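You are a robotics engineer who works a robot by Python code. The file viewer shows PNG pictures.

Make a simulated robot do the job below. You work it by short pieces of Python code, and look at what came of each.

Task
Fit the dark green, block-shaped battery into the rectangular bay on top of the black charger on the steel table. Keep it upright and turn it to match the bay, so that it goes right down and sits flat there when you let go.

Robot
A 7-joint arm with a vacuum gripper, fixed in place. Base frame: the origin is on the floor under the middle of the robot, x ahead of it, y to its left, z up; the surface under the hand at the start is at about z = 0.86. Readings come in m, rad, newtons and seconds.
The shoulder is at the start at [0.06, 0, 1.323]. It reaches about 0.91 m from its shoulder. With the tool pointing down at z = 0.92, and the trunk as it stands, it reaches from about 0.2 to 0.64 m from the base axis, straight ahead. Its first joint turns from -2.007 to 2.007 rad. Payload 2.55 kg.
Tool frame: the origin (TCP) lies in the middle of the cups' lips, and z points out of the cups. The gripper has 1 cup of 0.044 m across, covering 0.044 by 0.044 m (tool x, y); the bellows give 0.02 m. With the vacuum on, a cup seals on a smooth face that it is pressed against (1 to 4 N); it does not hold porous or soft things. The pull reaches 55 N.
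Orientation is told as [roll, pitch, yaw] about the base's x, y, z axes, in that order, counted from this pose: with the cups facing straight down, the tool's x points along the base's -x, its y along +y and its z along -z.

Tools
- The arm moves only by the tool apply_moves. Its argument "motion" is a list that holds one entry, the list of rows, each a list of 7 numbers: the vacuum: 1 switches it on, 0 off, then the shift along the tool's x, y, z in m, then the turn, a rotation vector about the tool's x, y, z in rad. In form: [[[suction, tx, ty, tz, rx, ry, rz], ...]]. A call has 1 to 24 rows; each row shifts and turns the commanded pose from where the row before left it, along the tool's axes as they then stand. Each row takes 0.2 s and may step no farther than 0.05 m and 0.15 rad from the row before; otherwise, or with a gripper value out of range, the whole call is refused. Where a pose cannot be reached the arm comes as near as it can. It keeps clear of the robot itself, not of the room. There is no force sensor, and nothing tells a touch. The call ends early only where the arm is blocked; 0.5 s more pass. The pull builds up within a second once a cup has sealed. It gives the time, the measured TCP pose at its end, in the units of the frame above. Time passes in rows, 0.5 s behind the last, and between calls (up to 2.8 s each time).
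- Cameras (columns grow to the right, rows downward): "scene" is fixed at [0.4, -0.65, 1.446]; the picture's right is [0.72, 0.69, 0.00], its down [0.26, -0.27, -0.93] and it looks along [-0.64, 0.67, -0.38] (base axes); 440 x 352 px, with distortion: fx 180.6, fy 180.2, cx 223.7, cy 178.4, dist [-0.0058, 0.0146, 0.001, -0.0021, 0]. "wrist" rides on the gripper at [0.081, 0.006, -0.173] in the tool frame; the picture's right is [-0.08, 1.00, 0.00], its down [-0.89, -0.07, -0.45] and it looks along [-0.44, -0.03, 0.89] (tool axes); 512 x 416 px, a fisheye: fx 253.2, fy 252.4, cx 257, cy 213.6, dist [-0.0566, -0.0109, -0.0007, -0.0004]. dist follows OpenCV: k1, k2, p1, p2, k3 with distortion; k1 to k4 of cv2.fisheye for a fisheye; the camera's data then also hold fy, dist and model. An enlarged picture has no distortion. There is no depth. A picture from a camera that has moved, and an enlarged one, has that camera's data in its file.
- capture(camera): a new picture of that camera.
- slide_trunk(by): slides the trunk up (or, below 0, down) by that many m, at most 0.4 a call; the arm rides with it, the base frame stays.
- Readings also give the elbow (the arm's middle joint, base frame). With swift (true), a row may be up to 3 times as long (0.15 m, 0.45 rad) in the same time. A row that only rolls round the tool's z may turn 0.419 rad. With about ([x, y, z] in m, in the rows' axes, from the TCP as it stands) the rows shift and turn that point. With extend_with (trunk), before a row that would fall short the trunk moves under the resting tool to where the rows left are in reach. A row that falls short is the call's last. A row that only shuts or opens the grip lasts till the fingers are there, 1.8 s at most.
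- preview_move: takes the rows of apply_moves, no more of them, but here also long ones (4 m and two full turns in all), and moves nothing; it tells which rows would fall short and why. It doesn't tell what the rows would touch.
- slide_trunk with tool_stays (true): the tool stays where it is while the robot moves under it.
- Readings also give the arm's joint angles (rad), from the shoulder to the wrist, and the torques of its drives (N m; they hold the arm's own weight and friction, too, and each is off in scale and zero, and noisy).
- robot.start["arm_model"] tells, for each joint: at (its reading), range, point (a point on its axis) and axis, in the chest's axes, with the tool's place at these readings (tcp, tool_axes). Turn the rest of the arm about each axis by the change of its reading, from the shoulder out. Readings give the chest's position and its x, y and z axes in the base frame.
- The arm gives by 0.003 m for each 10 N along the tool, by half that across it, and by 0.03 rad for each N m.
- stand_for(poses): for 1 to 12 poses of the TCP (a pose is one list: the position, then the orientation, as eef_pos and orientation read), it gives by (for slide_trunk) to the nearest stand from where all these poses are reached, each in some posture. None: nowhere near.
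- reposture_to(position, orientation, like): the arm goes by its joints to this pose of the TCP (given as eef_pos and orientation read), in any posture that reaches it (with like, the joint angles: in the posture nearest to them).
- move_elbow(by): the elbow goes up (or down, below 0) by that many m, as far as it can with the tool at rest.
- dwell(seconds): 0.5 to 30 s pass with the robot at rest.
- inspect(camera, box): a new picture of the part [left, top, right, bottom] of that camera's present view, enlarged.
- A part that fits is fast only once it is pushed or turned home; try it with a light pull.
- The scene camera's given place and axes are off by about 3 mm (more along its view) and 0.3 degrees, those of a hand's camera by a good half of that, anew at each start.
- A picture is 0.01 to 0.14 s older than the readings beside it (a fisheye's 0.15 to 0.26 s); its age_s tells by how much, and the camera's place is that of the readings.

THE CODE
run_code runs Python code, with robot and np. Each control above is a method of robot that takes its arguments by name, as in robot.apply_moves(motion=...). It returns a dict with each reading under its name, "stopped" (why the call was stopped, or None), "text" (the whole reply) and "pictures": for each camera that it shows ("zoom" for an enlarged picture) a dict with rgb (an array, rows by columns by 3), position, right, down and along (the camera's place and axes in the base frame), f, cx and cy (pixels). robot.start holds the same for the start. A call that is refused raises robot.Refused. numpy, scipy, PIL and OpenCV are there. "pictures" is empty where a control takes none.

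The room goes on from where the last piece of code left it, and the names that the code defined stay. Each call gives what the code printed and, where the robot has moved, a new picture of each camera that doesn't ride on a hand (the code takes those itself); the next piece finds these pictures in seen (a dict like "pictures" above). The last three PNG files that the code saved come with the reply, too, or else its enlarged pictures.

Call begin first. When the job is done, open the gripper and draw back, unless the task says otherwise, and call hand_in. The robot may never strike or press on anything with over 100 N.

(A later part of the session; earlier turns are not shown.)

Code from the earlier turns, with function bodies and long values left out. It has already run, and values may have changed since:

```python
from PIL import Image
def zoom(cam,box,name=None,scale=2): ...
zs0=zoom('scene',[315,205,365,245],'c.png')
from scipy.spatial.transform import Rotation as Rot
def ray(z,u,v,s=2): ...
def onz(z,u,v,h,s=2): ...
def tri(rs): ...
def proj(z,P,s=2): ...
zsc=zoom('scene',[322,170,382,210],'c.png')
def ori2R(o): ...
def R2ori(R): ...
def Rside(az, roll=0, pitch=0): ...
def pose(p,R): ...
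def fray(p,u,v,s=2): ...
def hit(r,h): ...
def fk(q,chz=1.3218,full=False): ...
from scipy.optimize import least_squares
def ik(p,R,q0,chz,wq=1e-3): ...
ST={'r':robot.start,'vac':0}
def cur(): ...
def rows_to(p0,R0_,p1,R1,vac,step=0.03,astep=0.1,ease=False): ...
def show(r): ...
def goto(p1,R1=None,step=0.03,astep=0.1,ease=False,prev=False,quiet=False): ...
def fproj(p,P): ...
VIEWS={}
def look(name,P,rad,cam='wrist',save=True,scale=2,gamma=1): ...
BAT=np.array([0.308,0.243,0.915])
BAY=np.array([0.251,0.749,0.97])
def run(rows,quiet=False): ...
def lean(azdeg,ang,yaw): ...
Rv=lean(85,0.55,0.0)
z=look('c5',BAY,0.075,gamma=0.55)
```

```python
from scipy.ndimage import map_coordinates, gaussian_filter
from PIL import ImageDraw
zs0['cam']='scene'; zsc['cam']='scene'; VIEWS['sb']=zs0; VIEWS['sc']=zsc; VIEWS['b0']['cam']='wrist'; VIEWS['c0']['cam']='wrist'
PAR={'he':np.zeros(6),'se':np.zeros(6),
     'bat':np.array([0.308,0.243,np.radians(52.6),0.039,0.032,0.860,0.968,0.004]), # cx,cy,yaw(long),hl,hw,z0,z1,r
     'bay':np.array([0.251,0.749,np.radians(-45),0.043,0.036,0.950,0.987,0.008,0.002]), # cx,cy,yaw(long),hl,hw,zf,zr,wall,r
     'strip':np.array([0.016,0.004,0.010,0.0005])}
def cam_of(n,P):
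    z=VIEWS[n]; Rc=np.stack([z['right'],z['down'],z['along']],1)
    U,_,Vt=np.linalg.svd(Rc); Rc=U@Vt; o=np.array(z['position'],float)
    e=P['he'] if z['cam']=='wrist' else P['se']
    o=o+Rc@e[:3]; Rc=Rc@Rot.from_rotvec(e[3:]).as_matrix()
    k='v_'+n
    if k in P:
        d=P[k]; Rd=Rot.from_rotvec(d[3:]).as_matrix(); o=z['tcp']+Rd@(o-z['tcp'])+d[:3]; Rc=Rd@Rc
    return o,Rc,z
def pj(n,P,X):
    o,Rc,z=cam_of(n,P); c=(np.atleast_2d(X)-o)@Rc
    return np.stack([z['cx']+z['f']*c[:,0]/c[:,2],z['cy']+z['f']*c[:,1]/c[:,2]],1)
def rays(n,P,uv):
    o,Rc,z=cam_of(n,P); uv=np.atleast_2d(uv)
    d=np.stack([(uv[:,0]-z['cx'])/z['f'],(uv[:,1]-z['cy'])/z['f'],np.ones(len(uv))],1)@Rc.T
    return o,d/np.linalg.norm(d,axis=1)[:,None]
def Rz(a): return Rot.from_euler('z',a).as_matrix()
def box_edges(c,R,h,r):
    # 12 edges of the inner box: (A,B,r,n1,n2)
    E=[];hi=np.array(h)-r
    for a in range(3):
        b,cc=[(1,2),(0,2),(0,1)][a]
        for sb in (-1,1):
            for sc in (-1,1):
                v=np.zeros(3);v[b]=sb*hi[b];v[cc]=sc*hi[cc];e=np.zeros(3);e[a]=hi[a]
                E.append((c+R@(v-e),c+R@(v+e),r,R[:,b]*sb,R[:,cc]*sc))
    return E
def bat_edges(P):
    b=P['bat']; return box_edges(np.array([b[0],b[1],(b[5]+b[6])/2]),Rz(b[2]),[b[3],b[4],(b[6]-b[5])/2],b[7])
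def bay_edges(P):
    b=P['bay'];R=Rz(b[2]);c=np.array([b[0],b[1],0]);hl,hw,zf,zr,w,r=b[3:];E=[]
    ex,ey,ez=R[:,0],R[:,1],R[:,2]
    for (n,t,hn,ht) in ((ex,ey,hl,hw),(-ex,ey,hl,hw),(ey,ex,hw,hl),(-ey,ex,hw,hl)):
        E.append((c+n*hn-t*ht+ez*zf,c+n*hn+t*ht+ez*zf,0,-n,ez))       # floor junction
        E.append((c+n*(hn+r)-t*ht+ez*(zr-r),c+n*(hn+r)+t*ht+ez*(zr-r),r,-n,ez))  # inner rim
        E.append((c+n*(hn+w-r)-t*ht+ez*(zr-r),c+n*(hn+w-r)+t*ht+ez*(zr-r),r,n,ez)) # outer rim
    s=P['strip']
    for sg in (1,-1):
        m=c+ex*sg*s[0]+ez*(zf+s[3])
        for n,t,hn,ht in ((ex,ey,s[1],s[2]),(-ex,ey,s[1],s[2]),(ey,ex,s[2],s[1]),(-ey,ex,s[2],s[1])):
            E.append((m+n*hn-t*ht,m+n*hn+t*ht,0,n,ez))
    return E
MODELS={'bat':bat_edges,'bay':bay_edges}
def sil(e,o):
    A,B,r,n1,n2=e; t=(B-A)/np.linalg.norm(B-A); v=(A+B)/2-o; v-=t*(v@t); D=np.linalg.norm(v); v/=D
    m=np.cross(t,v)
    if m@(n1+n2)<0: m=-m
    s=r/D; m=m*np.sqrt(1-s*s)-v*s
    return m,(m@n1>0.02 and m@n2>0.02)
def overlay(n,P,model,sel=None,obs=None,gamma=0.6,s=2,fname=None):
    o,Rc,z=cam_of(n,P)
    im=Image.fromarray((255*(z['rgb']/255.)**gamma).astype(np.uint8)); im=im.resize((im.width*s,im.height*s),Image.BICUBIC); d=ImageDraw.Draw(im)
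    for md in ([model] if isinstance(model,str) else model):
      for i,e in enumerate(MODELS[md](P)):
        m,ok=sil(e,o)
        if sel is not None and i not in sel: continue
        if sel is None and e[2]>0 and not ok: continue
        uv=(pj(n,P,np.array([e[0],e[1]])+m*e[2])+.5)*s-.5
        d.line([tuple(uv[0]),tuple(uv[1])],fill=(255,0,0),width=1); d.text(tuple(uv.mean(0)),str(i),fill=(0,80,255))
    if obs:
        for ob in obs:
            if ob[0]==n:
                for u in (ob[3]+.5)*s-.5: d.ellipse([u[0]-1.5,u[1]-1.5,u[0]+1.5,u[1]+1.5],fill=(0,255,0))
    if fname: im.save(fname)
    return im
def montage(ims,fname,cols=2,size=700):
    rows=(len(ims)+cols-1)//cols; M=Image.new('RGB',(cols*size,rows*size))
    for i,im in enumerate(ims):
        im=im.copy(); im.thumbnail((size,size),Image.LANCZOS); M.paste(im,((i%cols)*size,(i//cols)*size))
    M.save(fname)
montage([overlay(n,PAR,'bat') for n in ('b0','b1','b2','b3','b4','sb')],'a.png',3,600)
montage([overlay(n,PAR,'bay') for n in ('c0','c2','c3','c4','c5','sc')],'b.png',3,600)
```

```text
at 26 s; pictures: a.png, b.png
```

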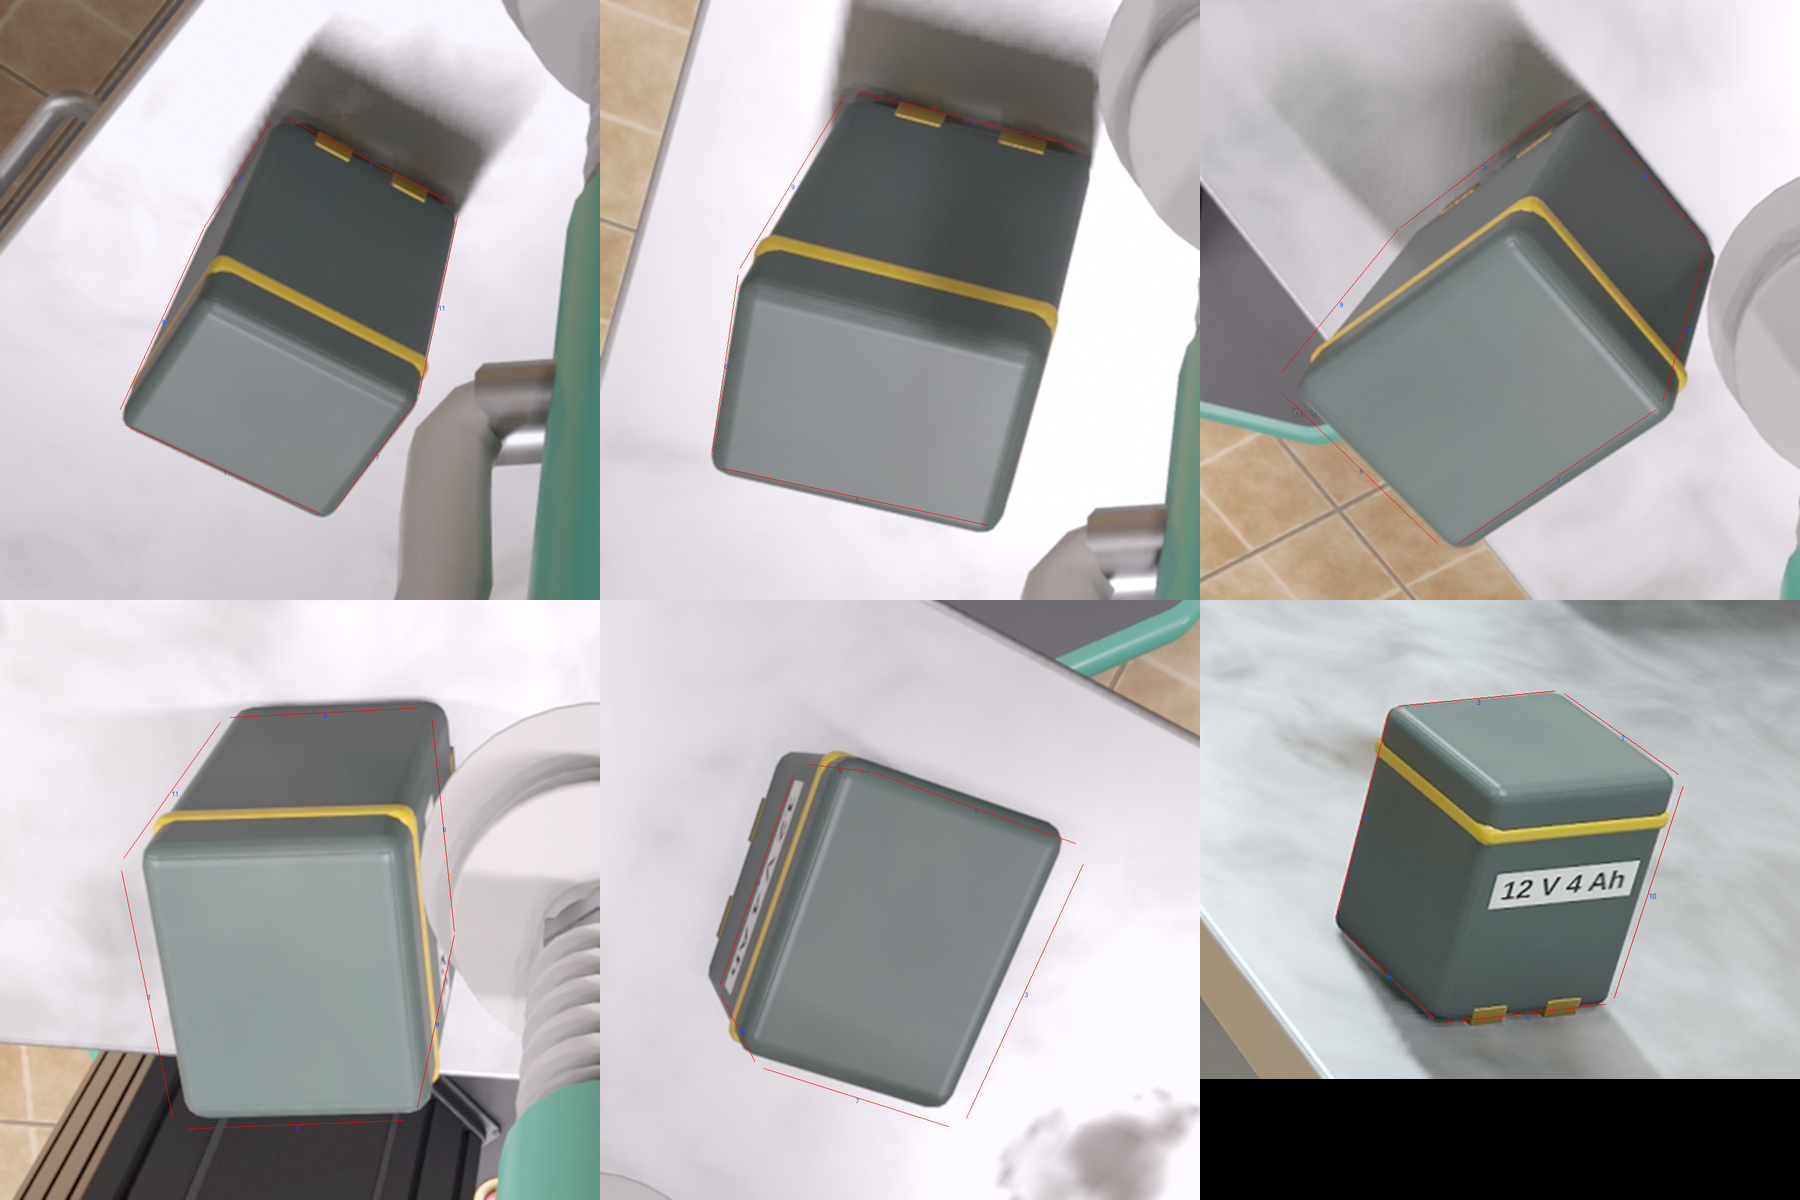

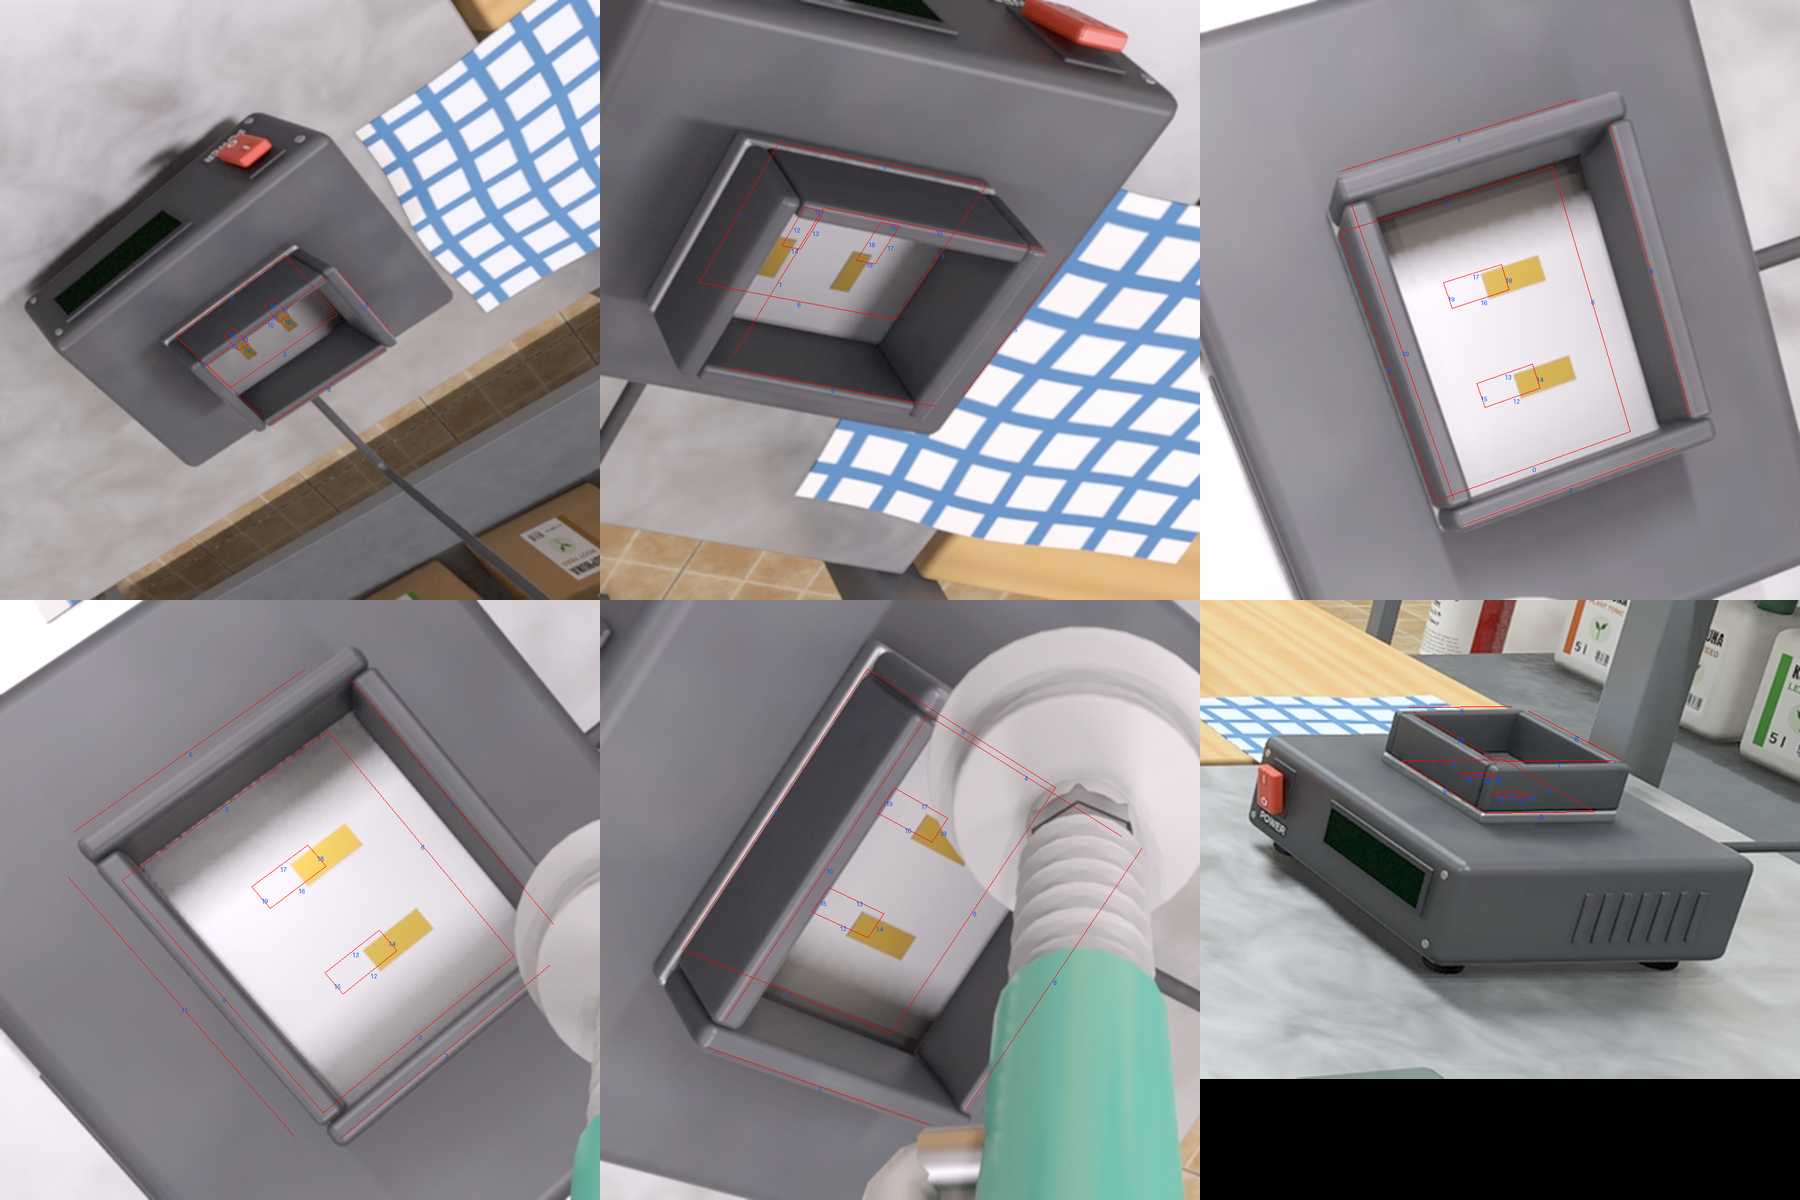

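```python
import copy
def bay_edges(P):
    b=P['bay'];R=Rz(b[2]);c=np.array([b[0],b[1],0]);hl,hw,zf,zr,w,r=b[3:];E=[]
    ex,ey,ez=R[:,0],R[:,1],R[:,2]
    for (n,t,hn,ht) in ((ex,ey,hl,hw),(-ex,ey,hl,hw),(ey,ex,hw,hl),(-ey,ex,hw,hl)):
        E.append((c+n*hn-t*ht+ez*zf,c+n*hn+t*ht+ez*zf,0,-n,ez))
        E.append((c+n*(hn+r)-t*ht+ez*(zr-r),c+n*(hn+r)+t*ht+ez*(zr-r),r,-n,ez))
        E.append((c+n*(hn+w-r)-t*ht+ez*(zr-r),c+n*(hn+w-r)+t*ht+ez*(zr-r),r,n,ez))
    s=P['strip']
    for sg in (1,-1):
        m=c+ex*sg*s[0]+ez*(zf+s[3])+ey*s[4]
        for n,t,hn,ht in ((ex,ey,s[1],s[2]),(-ex,ey,s[1],s[2]),(ey,ex,s[2],s[1]),(-ey,ex,s[2],s[1])):
            E.append((m+n*hn-t*ht,m+n*hn+t*ht,0,n,ez))
    return E
MODELS['bay']=bay_edges; PAR['strip']=np.array([0.016,0.004,0.010,0.0005,0.008])
def refine(n,a,b,s=2,win=3,N=12,t0=0.1,t1=0.9):
    z=VIEWS[n]
    if 'sm' not in z: z['sm']=gaussian_filter(255*(z['rgb']/255.)**0.8,(0.8,0.8,0))
    a=(np.array(a,float)+.5)/s-.5;b=(np.array(b,float)+.5)/s-.5;t=(b-a)/np.linalg.norm(b-a);nn=np.array([-t[1],t[0]]);L=np.linalg.norm(b-a)
    ks=np.arange(-win,win+.01,0.1);out=[];k_=[];tt=np.linspace(t0,t1,N)
    hw=min(4,L*(t1-t0)/N/2+0.5)
    for f in tt:
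        c=a+(b-a)*f
        G=c[None,None]+ks[:,None,None]*nn+np.linspace(-hw,hw,5)[None,:,None]*t
        prof=np.stack([map_coordinates(z['sm'][...,ch],[G[...,1],G[...,0]],order=1,mode='nearest').mean(1) for ch in range(3)],1)
        g=np.linalg.norm(gaussian_filter(np.gradient(prof,axis=0),(5,0),mode='nearest'),axis=1)
        k_.append(ks[np.argmax(g)])
    k_=np.array(k_)
    w=np.ones(N)
    for _ in range(8):
        co=np.polyfit(tt,k_,1,w=w); w=1/np.sqrt(1+((k_-np.polyval(co,tt))/0.25)**2)
    return np.array([a+(b-a)*f+nn*np.polyval(co,f) for f in (t0,t1)])
OBS=[]
def add(n,md,i,a,b,sig=0.5,s=2,ref=True,win=3):
    uv=refine(n,a,b,s,win) if ref else (np.array([a,b],float)+.5)/s-.5
    OBS.append((n,md,i,uv,sig))
def quad(n,ids,cs,**k):
    for j,i in enumerate(ids):
        if i is not None: add(n,'bay',i,cs[j],cs[(j+1)%4],**k)
quad('c3',(17,18,16,19),[(480,467),(578,436),(590,478),(493,510)]);quad('c3',(13,14,12,15),[(535,639),(631,607),(642,647),(548,679)])
for i,a,b,sg in [(6,(668,335),(783,730),.5),(3,(305,372),(650,264),1),(10,(325,440),(463,845),.5),(1,(465,847),(783,732),1),(2,(455,903),(870,752),1),(8,(740,215),(870,700),1),(5,(245,298),(700,157),1)]: add('c3','bay',i,a,b,sg)
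quad('c4',(17,18,16,19),[(495,452),(590,382),(620,417),(526,489)]);quad('c4',(13,14,12,15),[(620,598),(711,526),(740,560),(649,633)])
for i,a,b,sg in [(6,(640,240),(878,525),.5),(3,(250,445),(600,190),1),(9,(300,530),(585,855),1),(1,(595,865),(880,630),1),(11,(170,465),(545,890),1),(2,(595,927),(895,675),1),(5,(140,407),(590,83),1),(8,(645,125),(915,450),1)]: add('c4','bay',i,a,b,sg)
quad('c5',(13,14,12,15),[(447,532),(540,576),(514,614),(421,573)])
for i,a,b,sg in [(19,(559,366),(531,405),.5),(16,(531,405),(620,452),.5),(10,(555,250),(330,595),.5),(6,(695,530),(570,712),.5),(0,(280,678),(538,775),1),(2,(185,768),(550,892),1.5)]: add('c5','bay',i,a,b,sg)
quad('c2',(19,17,18,16),[(432,430),(464,434),(425,498),(392,492)])
for i,a,b,sg in [(15,(308,406),(335,409),.5),(13,(335,409),(298,473),.5),(14,(298,473),(272,469),.5),(10,(340,368),(540,412),.5),(1,(330,368),(230,538),.5),(6,(232,542),(470,587),.5),(3,(478,585),(585,428),1)]: add('c2','bay',i,a,b,sg)
for i,a,b,sg in [(10,(355,622),(540,497),.5),(6,(408,676),(560,568),.5),(17,(487,531),(510,556),.7),(16,(470,540),(492,567),.7),(13,(418,581),(440,604),.7),(12,(401,592),(423,615),.7)]: add('c0','bay',i,a,b,sg,win=2)
for i,a,b,sg in [(5,(295,162),(440,160),.5),(8,(480,166),(615,236),.7)]: add('sc','bay',i,a,b,sg,win=2)
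BO={'b0':[(1,(225,735),(535,878)),(7,(575,865),(705,698)),(11,(776,390),(732,600)),(8,(345,410),(245,622))],
'b1':[(1,(220,810),(645,905)),(5,(238,495),(193,765)),(9,(415,190),(298,395)),(11,(833,300),(782,510)),(7,(745,680),(688,875))],
'b2':[(1,(470,927),(790,716)),(5,(178,685),(425,922)),(9,(368,400),(228,570)),(10,(876,445),(832,615))],
'b3':[(3,(246,460),(300,770)),(5,(345,882),(700,876)),(11,(408,195),(298,355))],
'b4':[(5,(440,272),(760,376)),(3,(785,425),(598,845)),(7,(270,776),(555,862)),(0,(305,278),(188,625)),(8,(330,260),(380,263)),(10,(190,650),(220,710))],
'sb':[(3,(295,155),(505,136)),(7,(530,141),(685,252)),(9,(255,235),(200,460)),(10,(672,345),(598,580))]}
for n,l in BO.items():
    for i,a,b in l: add(n,'bat',i,a,b)
add('b3','bat',6,(440,183),(720,172),2); add('b1','bat',2,(600,211),(680,231),2);add('sb','bat',0,(450,607),(500,604),2,win=2)
def resid_obs(P,obs):
    E={};out=[];C={}
    for n,md,i,uv,sig in obs:
        if md not in E: E[md]=MODELS[md](P)
        if n not in C: C[n]=cam_of(n,P)
        o,Rc,z=C[n]; e=E[md][i]; m,_=sil(e,o)
        c=(np.array([e[0],e[1]])+m*e[2]-o)@Rc
        l=np.cross(c[0],c[1]); l/=np.hypot(l[0],l[1])
        out.append(((uv[:,0]-z['cx'])*l[0]+(uv[:,1]-z['cy'])*l[1]+z['f']*l[2])/sig)
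    return out
PRI={'he':(np.zeros(6),np.array([.002,.002,.003,.003,.003,.003])),'se':(np.zeros(6),np.array([.003,.003,.006,.005,.005,.005])),
 'bat':(PAR['bat'].copy(),np.array([1,1,1,1,1,.01,1,.002])),'bay':(PAR['bay'].copy(),np.array([1,1,1,1,1,1,1,1,.001])),'strip':(PAR['strip'].copy(),np.array([1,1,1,.0005,1]))}
VS=np.array([.0005]*3+[.002]*3)
def fit(keys,obs,P=None,verbose=True):
    P=P or PAR
    for n in {o[0] for o in obs}:
        if VIEWS[n]['cam']=='wrist' and 'v_'+n not in P: P['v_'+n]=np.zeros(6); PRI['v_'+n]=(np.zeros(6),VS)
    sizes=[len(P[k]) for k in keys]
    def unpack(x):
        Q=dict(P)
        for k,v in zip(keys,np.split(x,np.cumsum(sizes)[:-1])): Q[k]=v
        return Q
    def f(x):
        Q=unpack(x); r=np.concatenate(resid_obs(Q,obs)); r=np.sign(r)*np.sqrt(2*4*(np.sqrt(1+r*r/4)-1))
        return np.r_[r,np.concatenate([(Q[k]-PRI[k][0])/PRI[k][1] for k in keys])]
    s=least_squares(f,np.concatenate([P[k] for k in keys]),x_scale=1e-3,method='lm',max_nfev=4000)
    Q=unpack(s.x); sd=np.split(np.sqrt(np.diag(np.linalg.inv(s.jac.T@s.jac))),np.cumsum(sizes)[:-1])
    for k,d in zip(keys,sd):
        P[k]=Q[k].copy()
        if verbose: print(k,Q[k],'' if k.startswith('v_') else '+- %s'%d)
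    if verbose:
        for ob,r in zip(obs,resid_obs(Q,obs)):
            if np.abs(r).max()>2: print('  big',ob[:3],r*ob[4])
        print('cost',s.cost,len(s.fun))
def allkeys(obs): return ['v_'+n for n in sorted({o[0] for o in obs}) if VIEWS[n]['cam']=='wrist']
import time;t=time.time()
fit(['he','se','bat','bay','strip']+allkeys(OBS),OBS);print(time.time()-t)
print(np.degrees([PAR['bat'][2],PAR['bay'][2]]))
montage([overlay(n,PAR,'bat',obs=OBS) for n in ('b0','b1','b2','b3','b4','sb')],'a.png',3,600)
montage([overlay(n,PAR,'bay',obs=OBS) for n in ('c0','c2','c3','c4','c5','sc')],'b.png',3,600)
```

```text
he [ 0.001   0.0003  0.0022  0.0003 -0.0016  0.0017] +- [0.0006 0.0008 0.0013 0.0013 0.0012 0.0015]
se [-0.0019  0.0023 -0.0069  0.0019  0.003   0.0052] +- [0.0022 0.0019 0.003  0.002  0.0019 0.0024]
bat [0.3118 0.2407 0.9056 0.039  0.0318 0.8535 0.9655 0.0057] +- [0.0004 0.0004 0.0023 0.0001 0.0001 0.0019 0.0016 0.0004]
bay [ 0.2589  0.7541 -0.7855  0.0448  0.0376  0.9493  0.9808  0.0065  0.0016] +- [0.0005 0.001  0.0021 0.0002 0.0002 0.0022 0.0021 0.0002 0.0009]
strip [ 0.0161  0.004   0.0101 -0.0006  0.005 ] +- [0.0001 0.     0.0001 0.0002 0.0001]
v_b0 [-0.0001 -0.0005 -0.     -0.0017  0.0001 -0.0008] 
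v_b1 [-0.0002  0.     -0.      0.0009  0.0003  0.001 ] 
v_b2 [-0.0004 -0.0001 -0.      0.0001  0.0021  0.0009] 
v_b3 [-0.     -0.0002 -0.0002 -0.0009 -0.0002  0.0015] 
v_b4 [ 0.0008  0.0009  0.0004  0.0014 -0.0008 -0.0072] 
v_c0 [ 0.0002  0.      0.0001  0.0003 -0.0005 -0.0008] 
v_c2 [-0.001   0.     -0.     -0.0014  0.0015  0.0057] 
v_c3 [ 0.0007 -0.      0.0001  0.0011  0.     -0.0001] 
v_c4 [ 0.0006  0.0006  0.0003 -0.0003 -0.0007 -0.0012] 
v_c5 [-0.0004 -0.0006 -0.0005 -0.0006 -0.0001 -0.0007] 
  big ('c3', 'bay', 1) [-4.3291 -4.3052]
  big ('c3', 'bay', 5) [-1.8146 -2.0932]
  big ('c4', 'bay', 1) [1.9808 2.3156]
  big ('c4', 'bay', 11) [4.3622 4.6506]
  big ('c4', 'bay', 5) [3.0186 1.2986]
  big ('sc', 'bay', 8) [ 2.1094 -0.9623]
  big ('b4', 'bat', 7) [ 0.4265 -1.0205]
cost 98.5446004570557 272
16.846408128738403
[ 51.8861 -45.0071]
at 26 s; pictures: a.png, b.png
```

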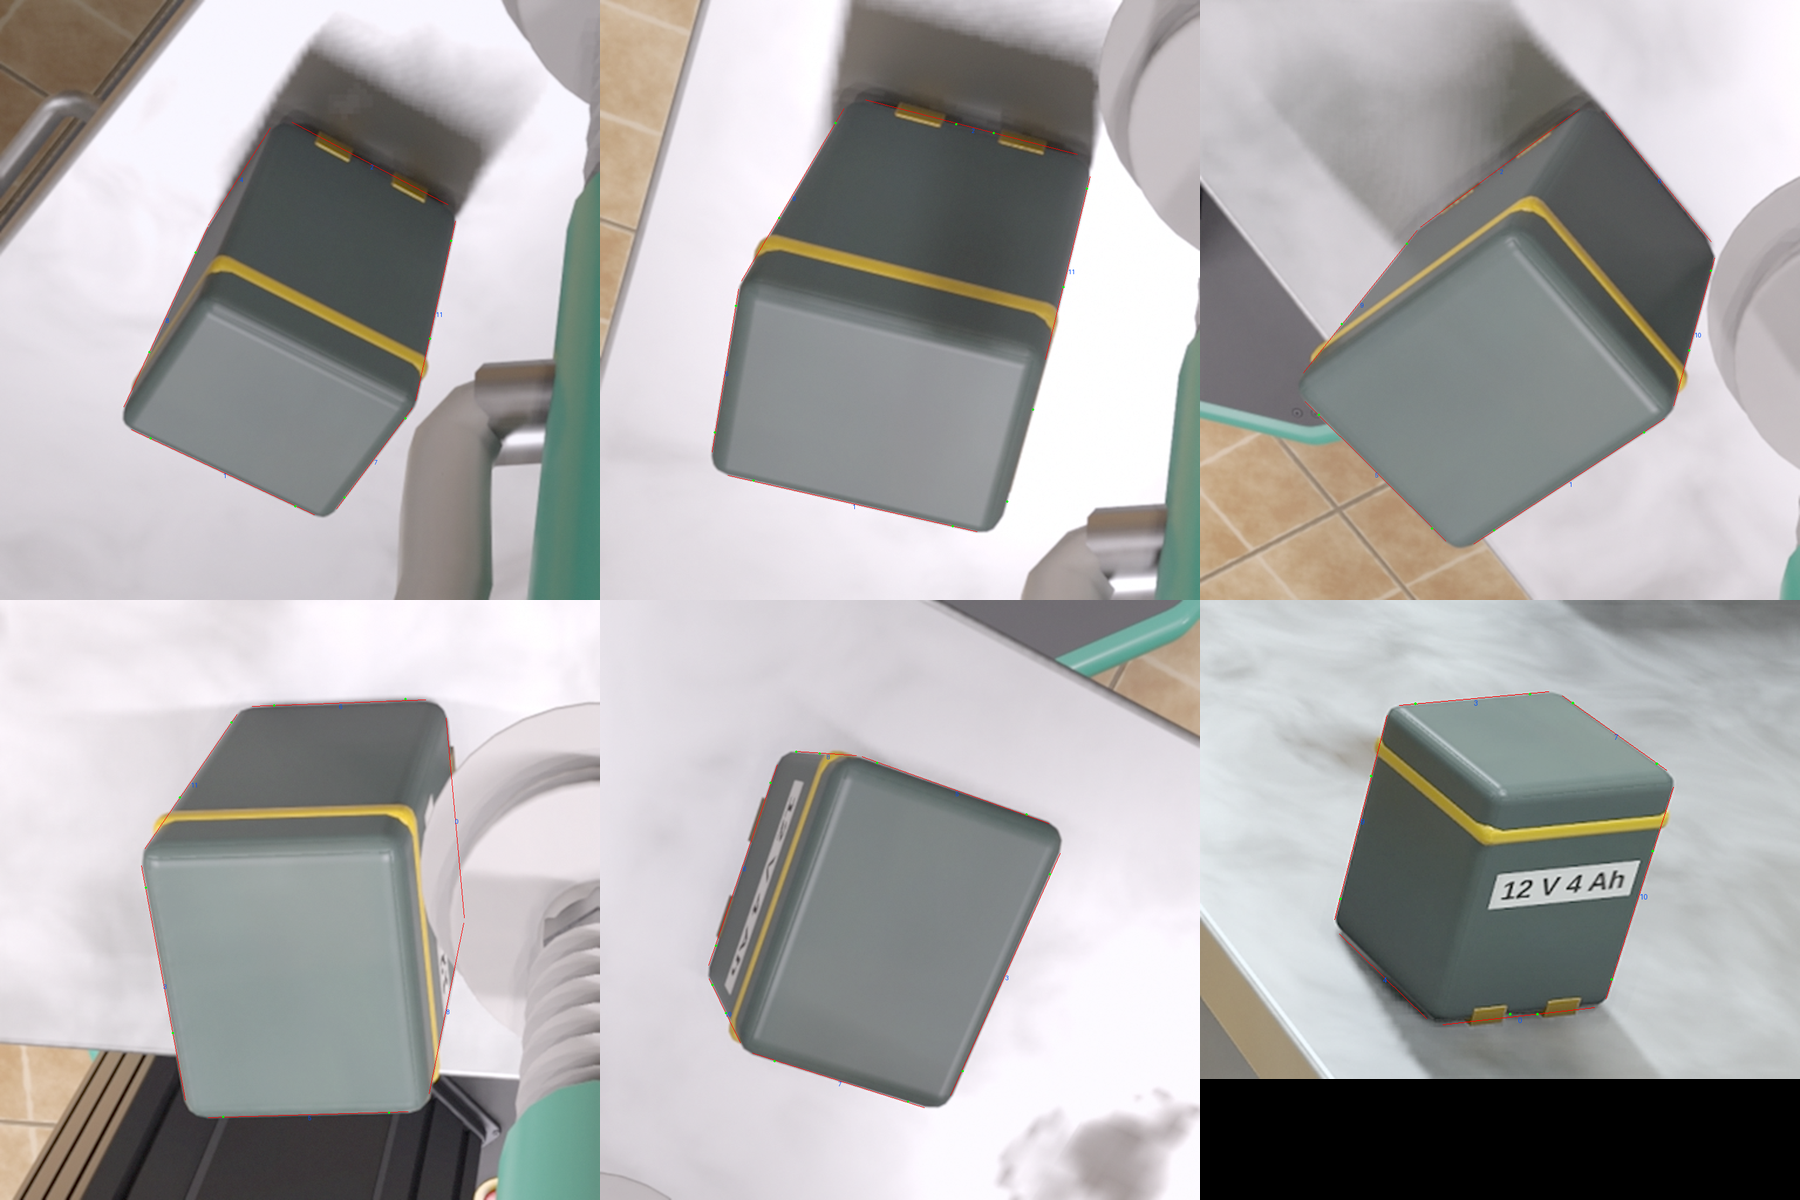

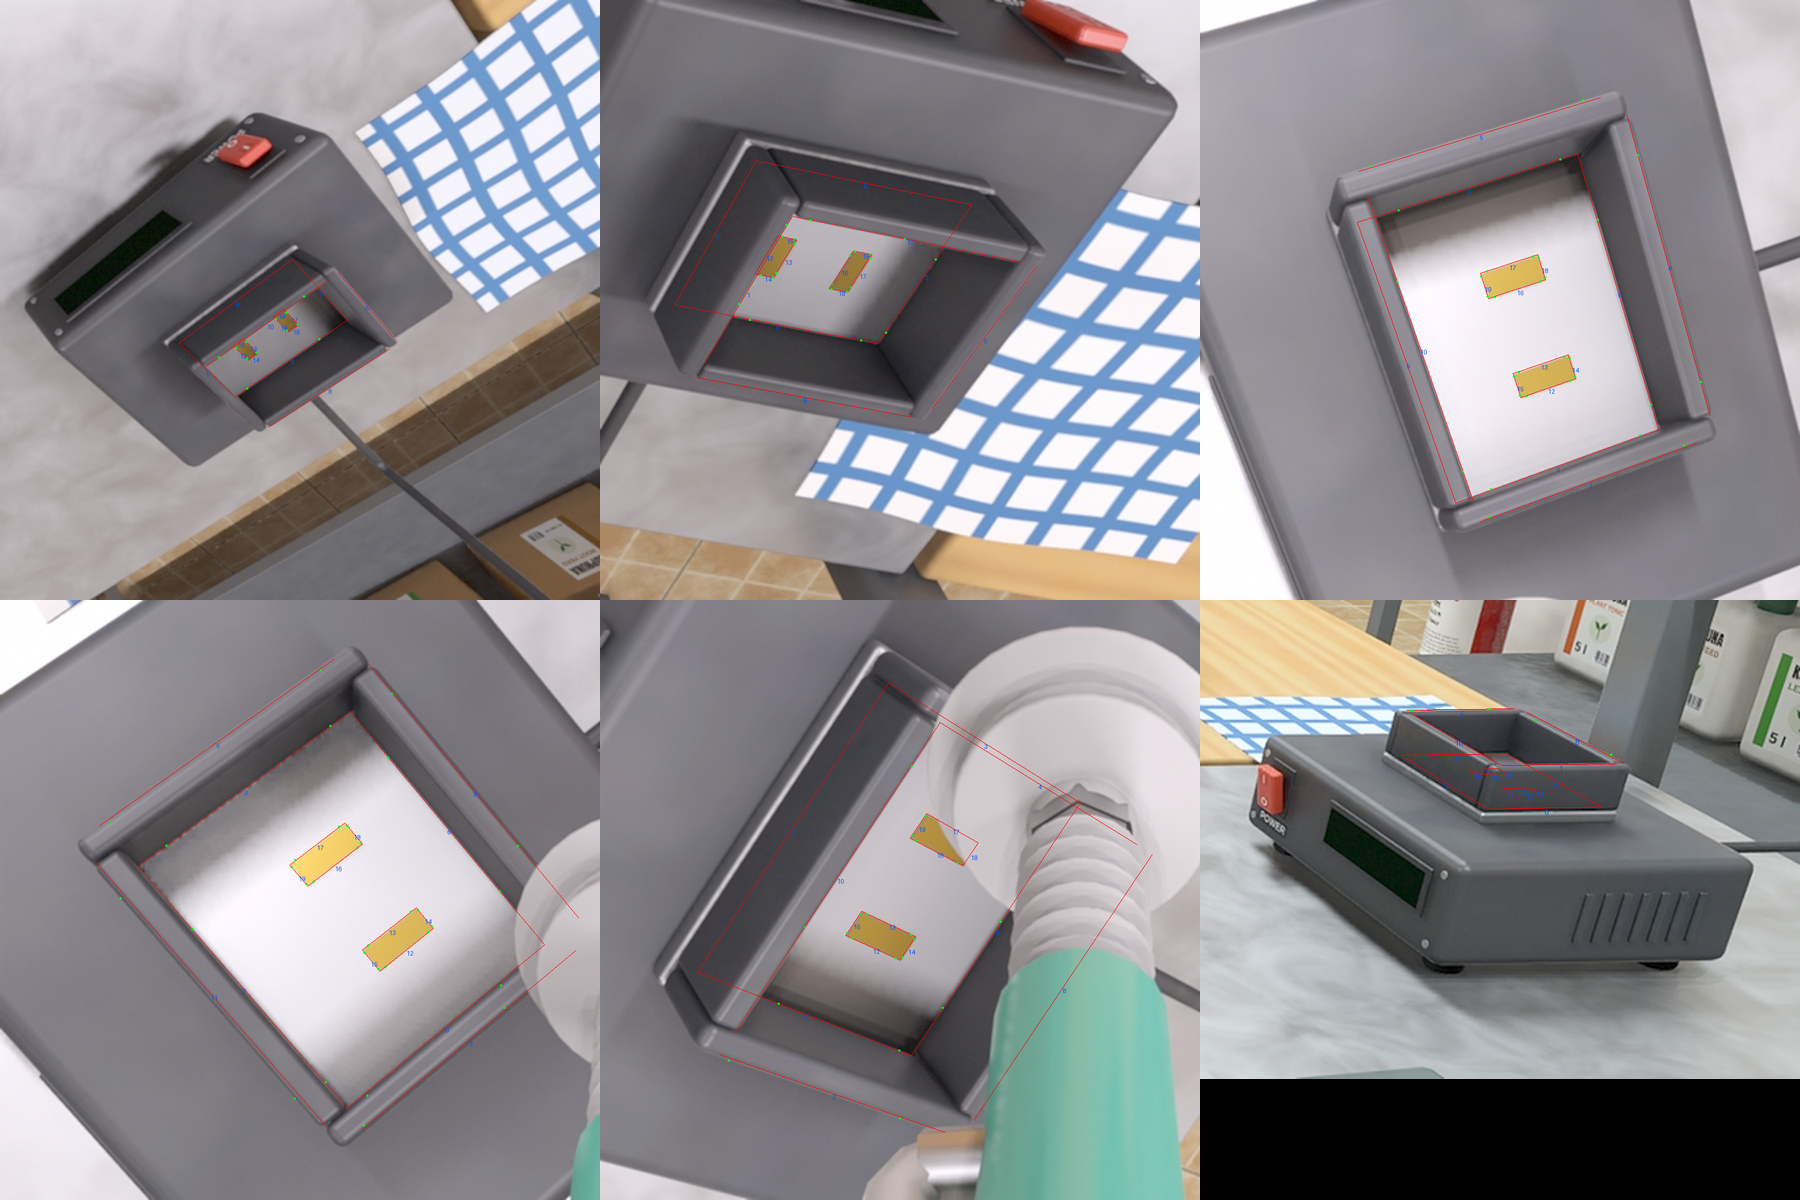

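```python
b=PAR['bat']; nb=Rz(b[2])[:,1]; cb=np.array([b[0],b[1],0]); print('face normal',nb)
def onface(n,u,v,off=0):
    o,d=rays(n,PAR,(np.array([u,v])+.5)/2-.5); d=d[0]; t=((cb+nb*(b[4]+off)-o)@nb)/(d@nb); X=o+t*d
    return np.r_[(X-cb)@Rz(b[2])[:,0],X[2]]
print('band',onface('b1',520,457,0.001),onface('b1',515,478,0),'tabs',onface('b1',510,176,.0005),onface('b1',583,215,.0005),onface('b1',687,224,.0005),onface('b1',757,262,.0005))
r=goto([0.15,0.64,1.20])
Rt=Rside(45,0,10); pt=np.array([0.19,0.63,1.17])
q,e=ik(pt,Rt,np.array([-1.62,0.9,0.41,1.04,1.0,-1.07,2.5]),r['chest position'][2]); print(q,e)
q0=np.array(r['joint angles'])
for f in np.linspace(0,1,6): print(fk(q0+(q-q0)*f,r['chest position'][2])[0])
```

```text
face normal [-0.7868  0.6172  0.    ]
band [-0.0021  0.9442] [-0.0017  0.9485] tabs [-0.0235  0.8552] [-0.0086  0.8627] [0.0092 0.856 ] [0.0233 0.8635]
t 27.6 pos [0.1495, 0.6376, 1.1985] ori [0.549, -0.048, -0.013] stopped None
  q [-1.414, 0.457, 0.309, 1.312, 0.07, 0.51, 1.361] tau [0.57, -14.0, -10.79, -7.09, 0.04, -0.3, 0.07] chest [-0.001, 0.005, 1.3274]
[-1.704   0.6501  0.5732  1.3942  1.0686 -1.1037  2.6777] 3.3768935988909254e-06
[0.1498 0.6348 1.2038]
[0.1131 0.6843 1.1947]
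[0.1046 0.7123 1.1898]
[0.1215 0.7143 1.1831]
[0.1543 0.6867 1.1747]
[0.19 0.63 1.17]
at 28 s; pictures: scene
```

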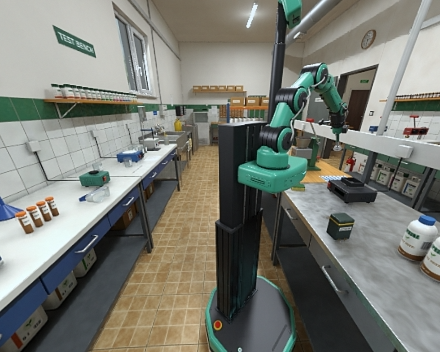

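```python
r=robot.reposture_to(position=[float(v) for v in pt],orientation=[float(v) for v in R2ori(Rt)],like=[float(v) for v in q]); ST['r']=r; print(r['text'])
r=robot.slide_trunk(by=-0.06); ST['r']=r; print(r['text'])
z=look('c6',BAY,0.09,gamma=0.6)
Image.fromarray(z['raw']['rgb']).resize((1024,832)).save('w.png')
zz=zoom('scene',[260,90,400,202],'a.png')
```

```text
time_s: 31.1
eef_pos: [0.1898, 0.6308, 1.1698]
orientation: [0.017, 1.394, -2.338]
joint angles: [-1.705, 0.616, 0.649, 1.347, 1.073, -1.103, 2.676]
joint torques: [0.43, -15.07, -9.62, -4.87, -0.51, -0.68, 0.13]
elbow: [0.0262, 0.2507, 1.4748]
trunk travel left (down, up): [-0.879, 0.111]
chest position: [-0.0019, 0.0047, 1.3327]
chest axes: [[1.0, 0.0, 0.0009], [0.0, 1.0, -0.0032], [-0.0009, 0.0032, 1.0]]
time_s: 32.4
eef_pos: [0.1897, 0.6298, 1.1102]
orientation: [0.015, 1.396, -2.343]
joint angles: [-1.705, 0.611, 0.66, 1.342, 1.072, -1.103, 2.676]
joint torques: [0.58, -14.21, -9.47, -5.31, -0.48, -0.63, 0.12]
elbow: [0.0242, 0.2482, 1.4139]
trunk travel left (down, up): [-0.825, 0.165]
chest position: [-0.0015, 0.0032, 1.2758]
chest axes: [[1.0, 0.0, 0.0009], [0.0, 1.0, -0.003], [-0.0009, 0.003, 1.0]]
c6 [178, 177, 294, 294] 1026.3 (512, 512, 3)
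{'position': array([ 0.4  , -0.65 ,  1.446]), 'right': array([0.7207, 0.6933, 0.    ]), 'down': array([ 0.2607, -0.271 , -0.9266]), 'along': array([-0.6424,  0.6678, -0.376 ]), 'f': 563.0, 'cx': -110.9, 'cy': 276.8, 'age_s': 0.039} (351, 440, 3)
at 32 s; pictures: scene, c6.png, w.png, a.png
```

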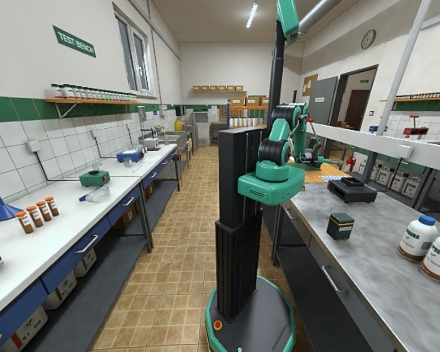

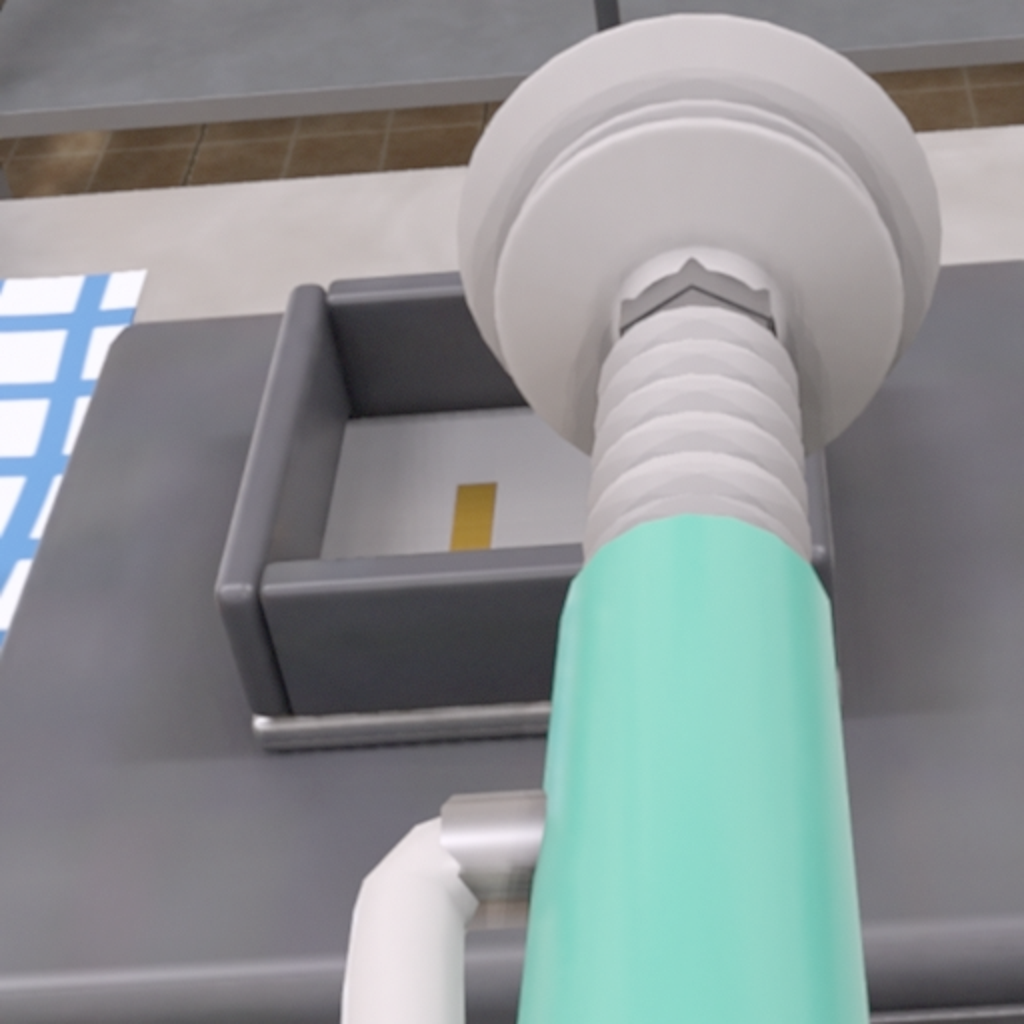

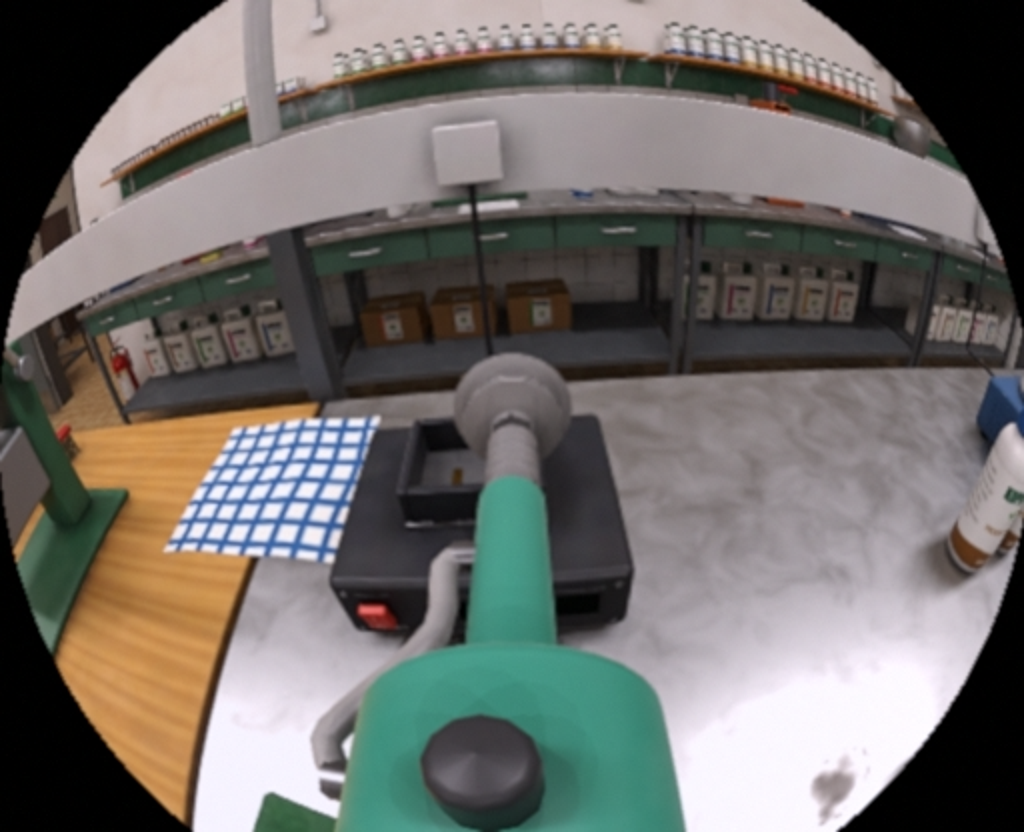

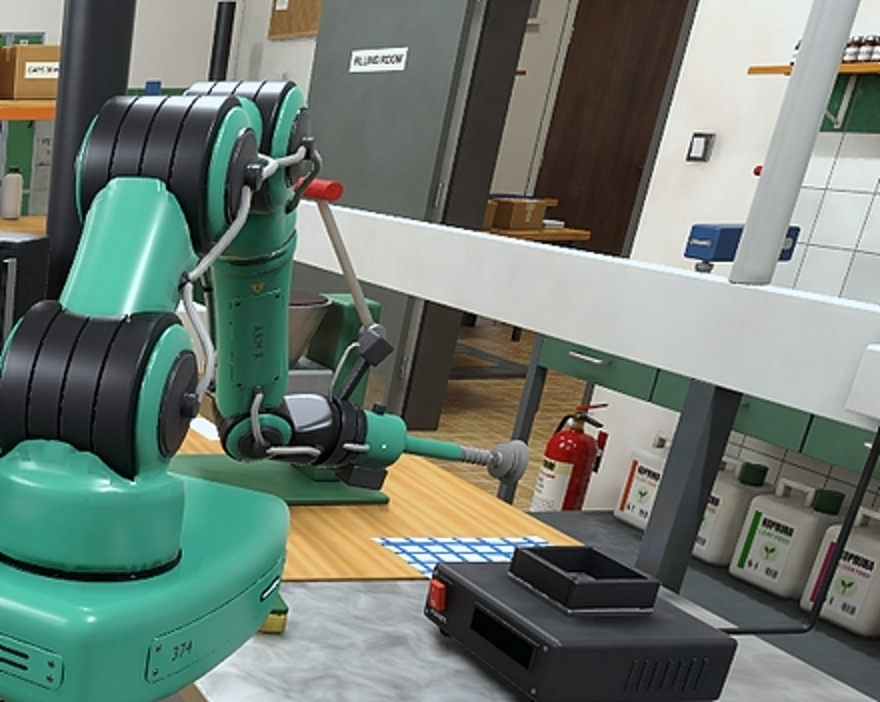

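```python
def rows_path(poses,vac):
    rows=[]
    for (pa,Ra),(pb,Rb) in zip(poses[:-1],poses[1:]):
        rows.append([float(x) for x in [vac]+list(Ra.T@(pb-pa))+list(Rot.from_matrix(Ra.T@Rb).as_rotvec())])
    return rows
def arc(p1,R1,piv=np.array([0,0,-0.273]),step=0.03,astep=0.1,ease=False,start=None):
    p0,Rc=start or cur(); p1=np.array(p1,float); w0_=p0+Rc@piv; w1=p1+R1@piv
    rv=Rot.from_matrix(Rc.T@R1).as_rotvec(); a=np.linalg.norm(rv)
    n=int(max(1,np.ceil((np.linalg.norm(w1-w0_)+a*np.linalg.norm(piv))/step),np.ceil(a/astep)))
    ts=np.linspace(0,1,n+1)
    if ease: n=int(np.ceil(n*1.6)); ts=(1-np.cos(np.linspace(0,np.pi,n+1)))/2
    out=[]
    for t in ts:
        R=Rc@Rot.from_rotvec(rv*t).as_matrix(); out.append((w0_+(w1-w0_)*t-R@piv,R))
    return out
AZ=np.degrees(np.arctan2(-nb[1],-nb[0])); FACE=cb+nb*b[4]; print(AZ,FACE)
path=arc(FACE+nb*0.04+[0,0,1.03],Rside(AZ,0,3),step=0.035)
rows=rows_path(path,0); print(len(rows), robot.preview_move(motion=[rows])['text'])
r=run(rows)
z=look('b5',BAT,0.09,gamma=0.6)
zz=zoom('scene',[280,140,380,220],'a.png')
```

```text
-38.11389613061864 [0.2868 0.2603 0.    ]
15 every row is in reach
t 35.8 pos [0.2569, 0.2867, 1.0289] ori [-0.077, 1.516, 2.402] stopped None
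  q [-1.609, 0.977, 0.656, 1.068, 2.243, -1.796, 2.808] tau [0.12, -14.43, -7.86, -3.57, -0.27, -0.81, 0.06] chest [-0.0012, 0.0034, 1.2758]
b5 [194, 189, 337, 331] 795.8 (512, 512, 3)
{'position': array([ 0.4  , -0.65 ,  1.446]), 'right': array([0.7207, 0.6933, 0.    ]), 'down': array([ 0.2607, -0.271 , -0.9266]), 'along': array([-0.6424,  0.6678, -0.376 ]), 'f': 788.3, 'cx': -244.9, 'cy': 168.7, 'age_s': 0.064} (351, 440, 3)
at 36 s; pictures: scene, b5.png, a.png
```

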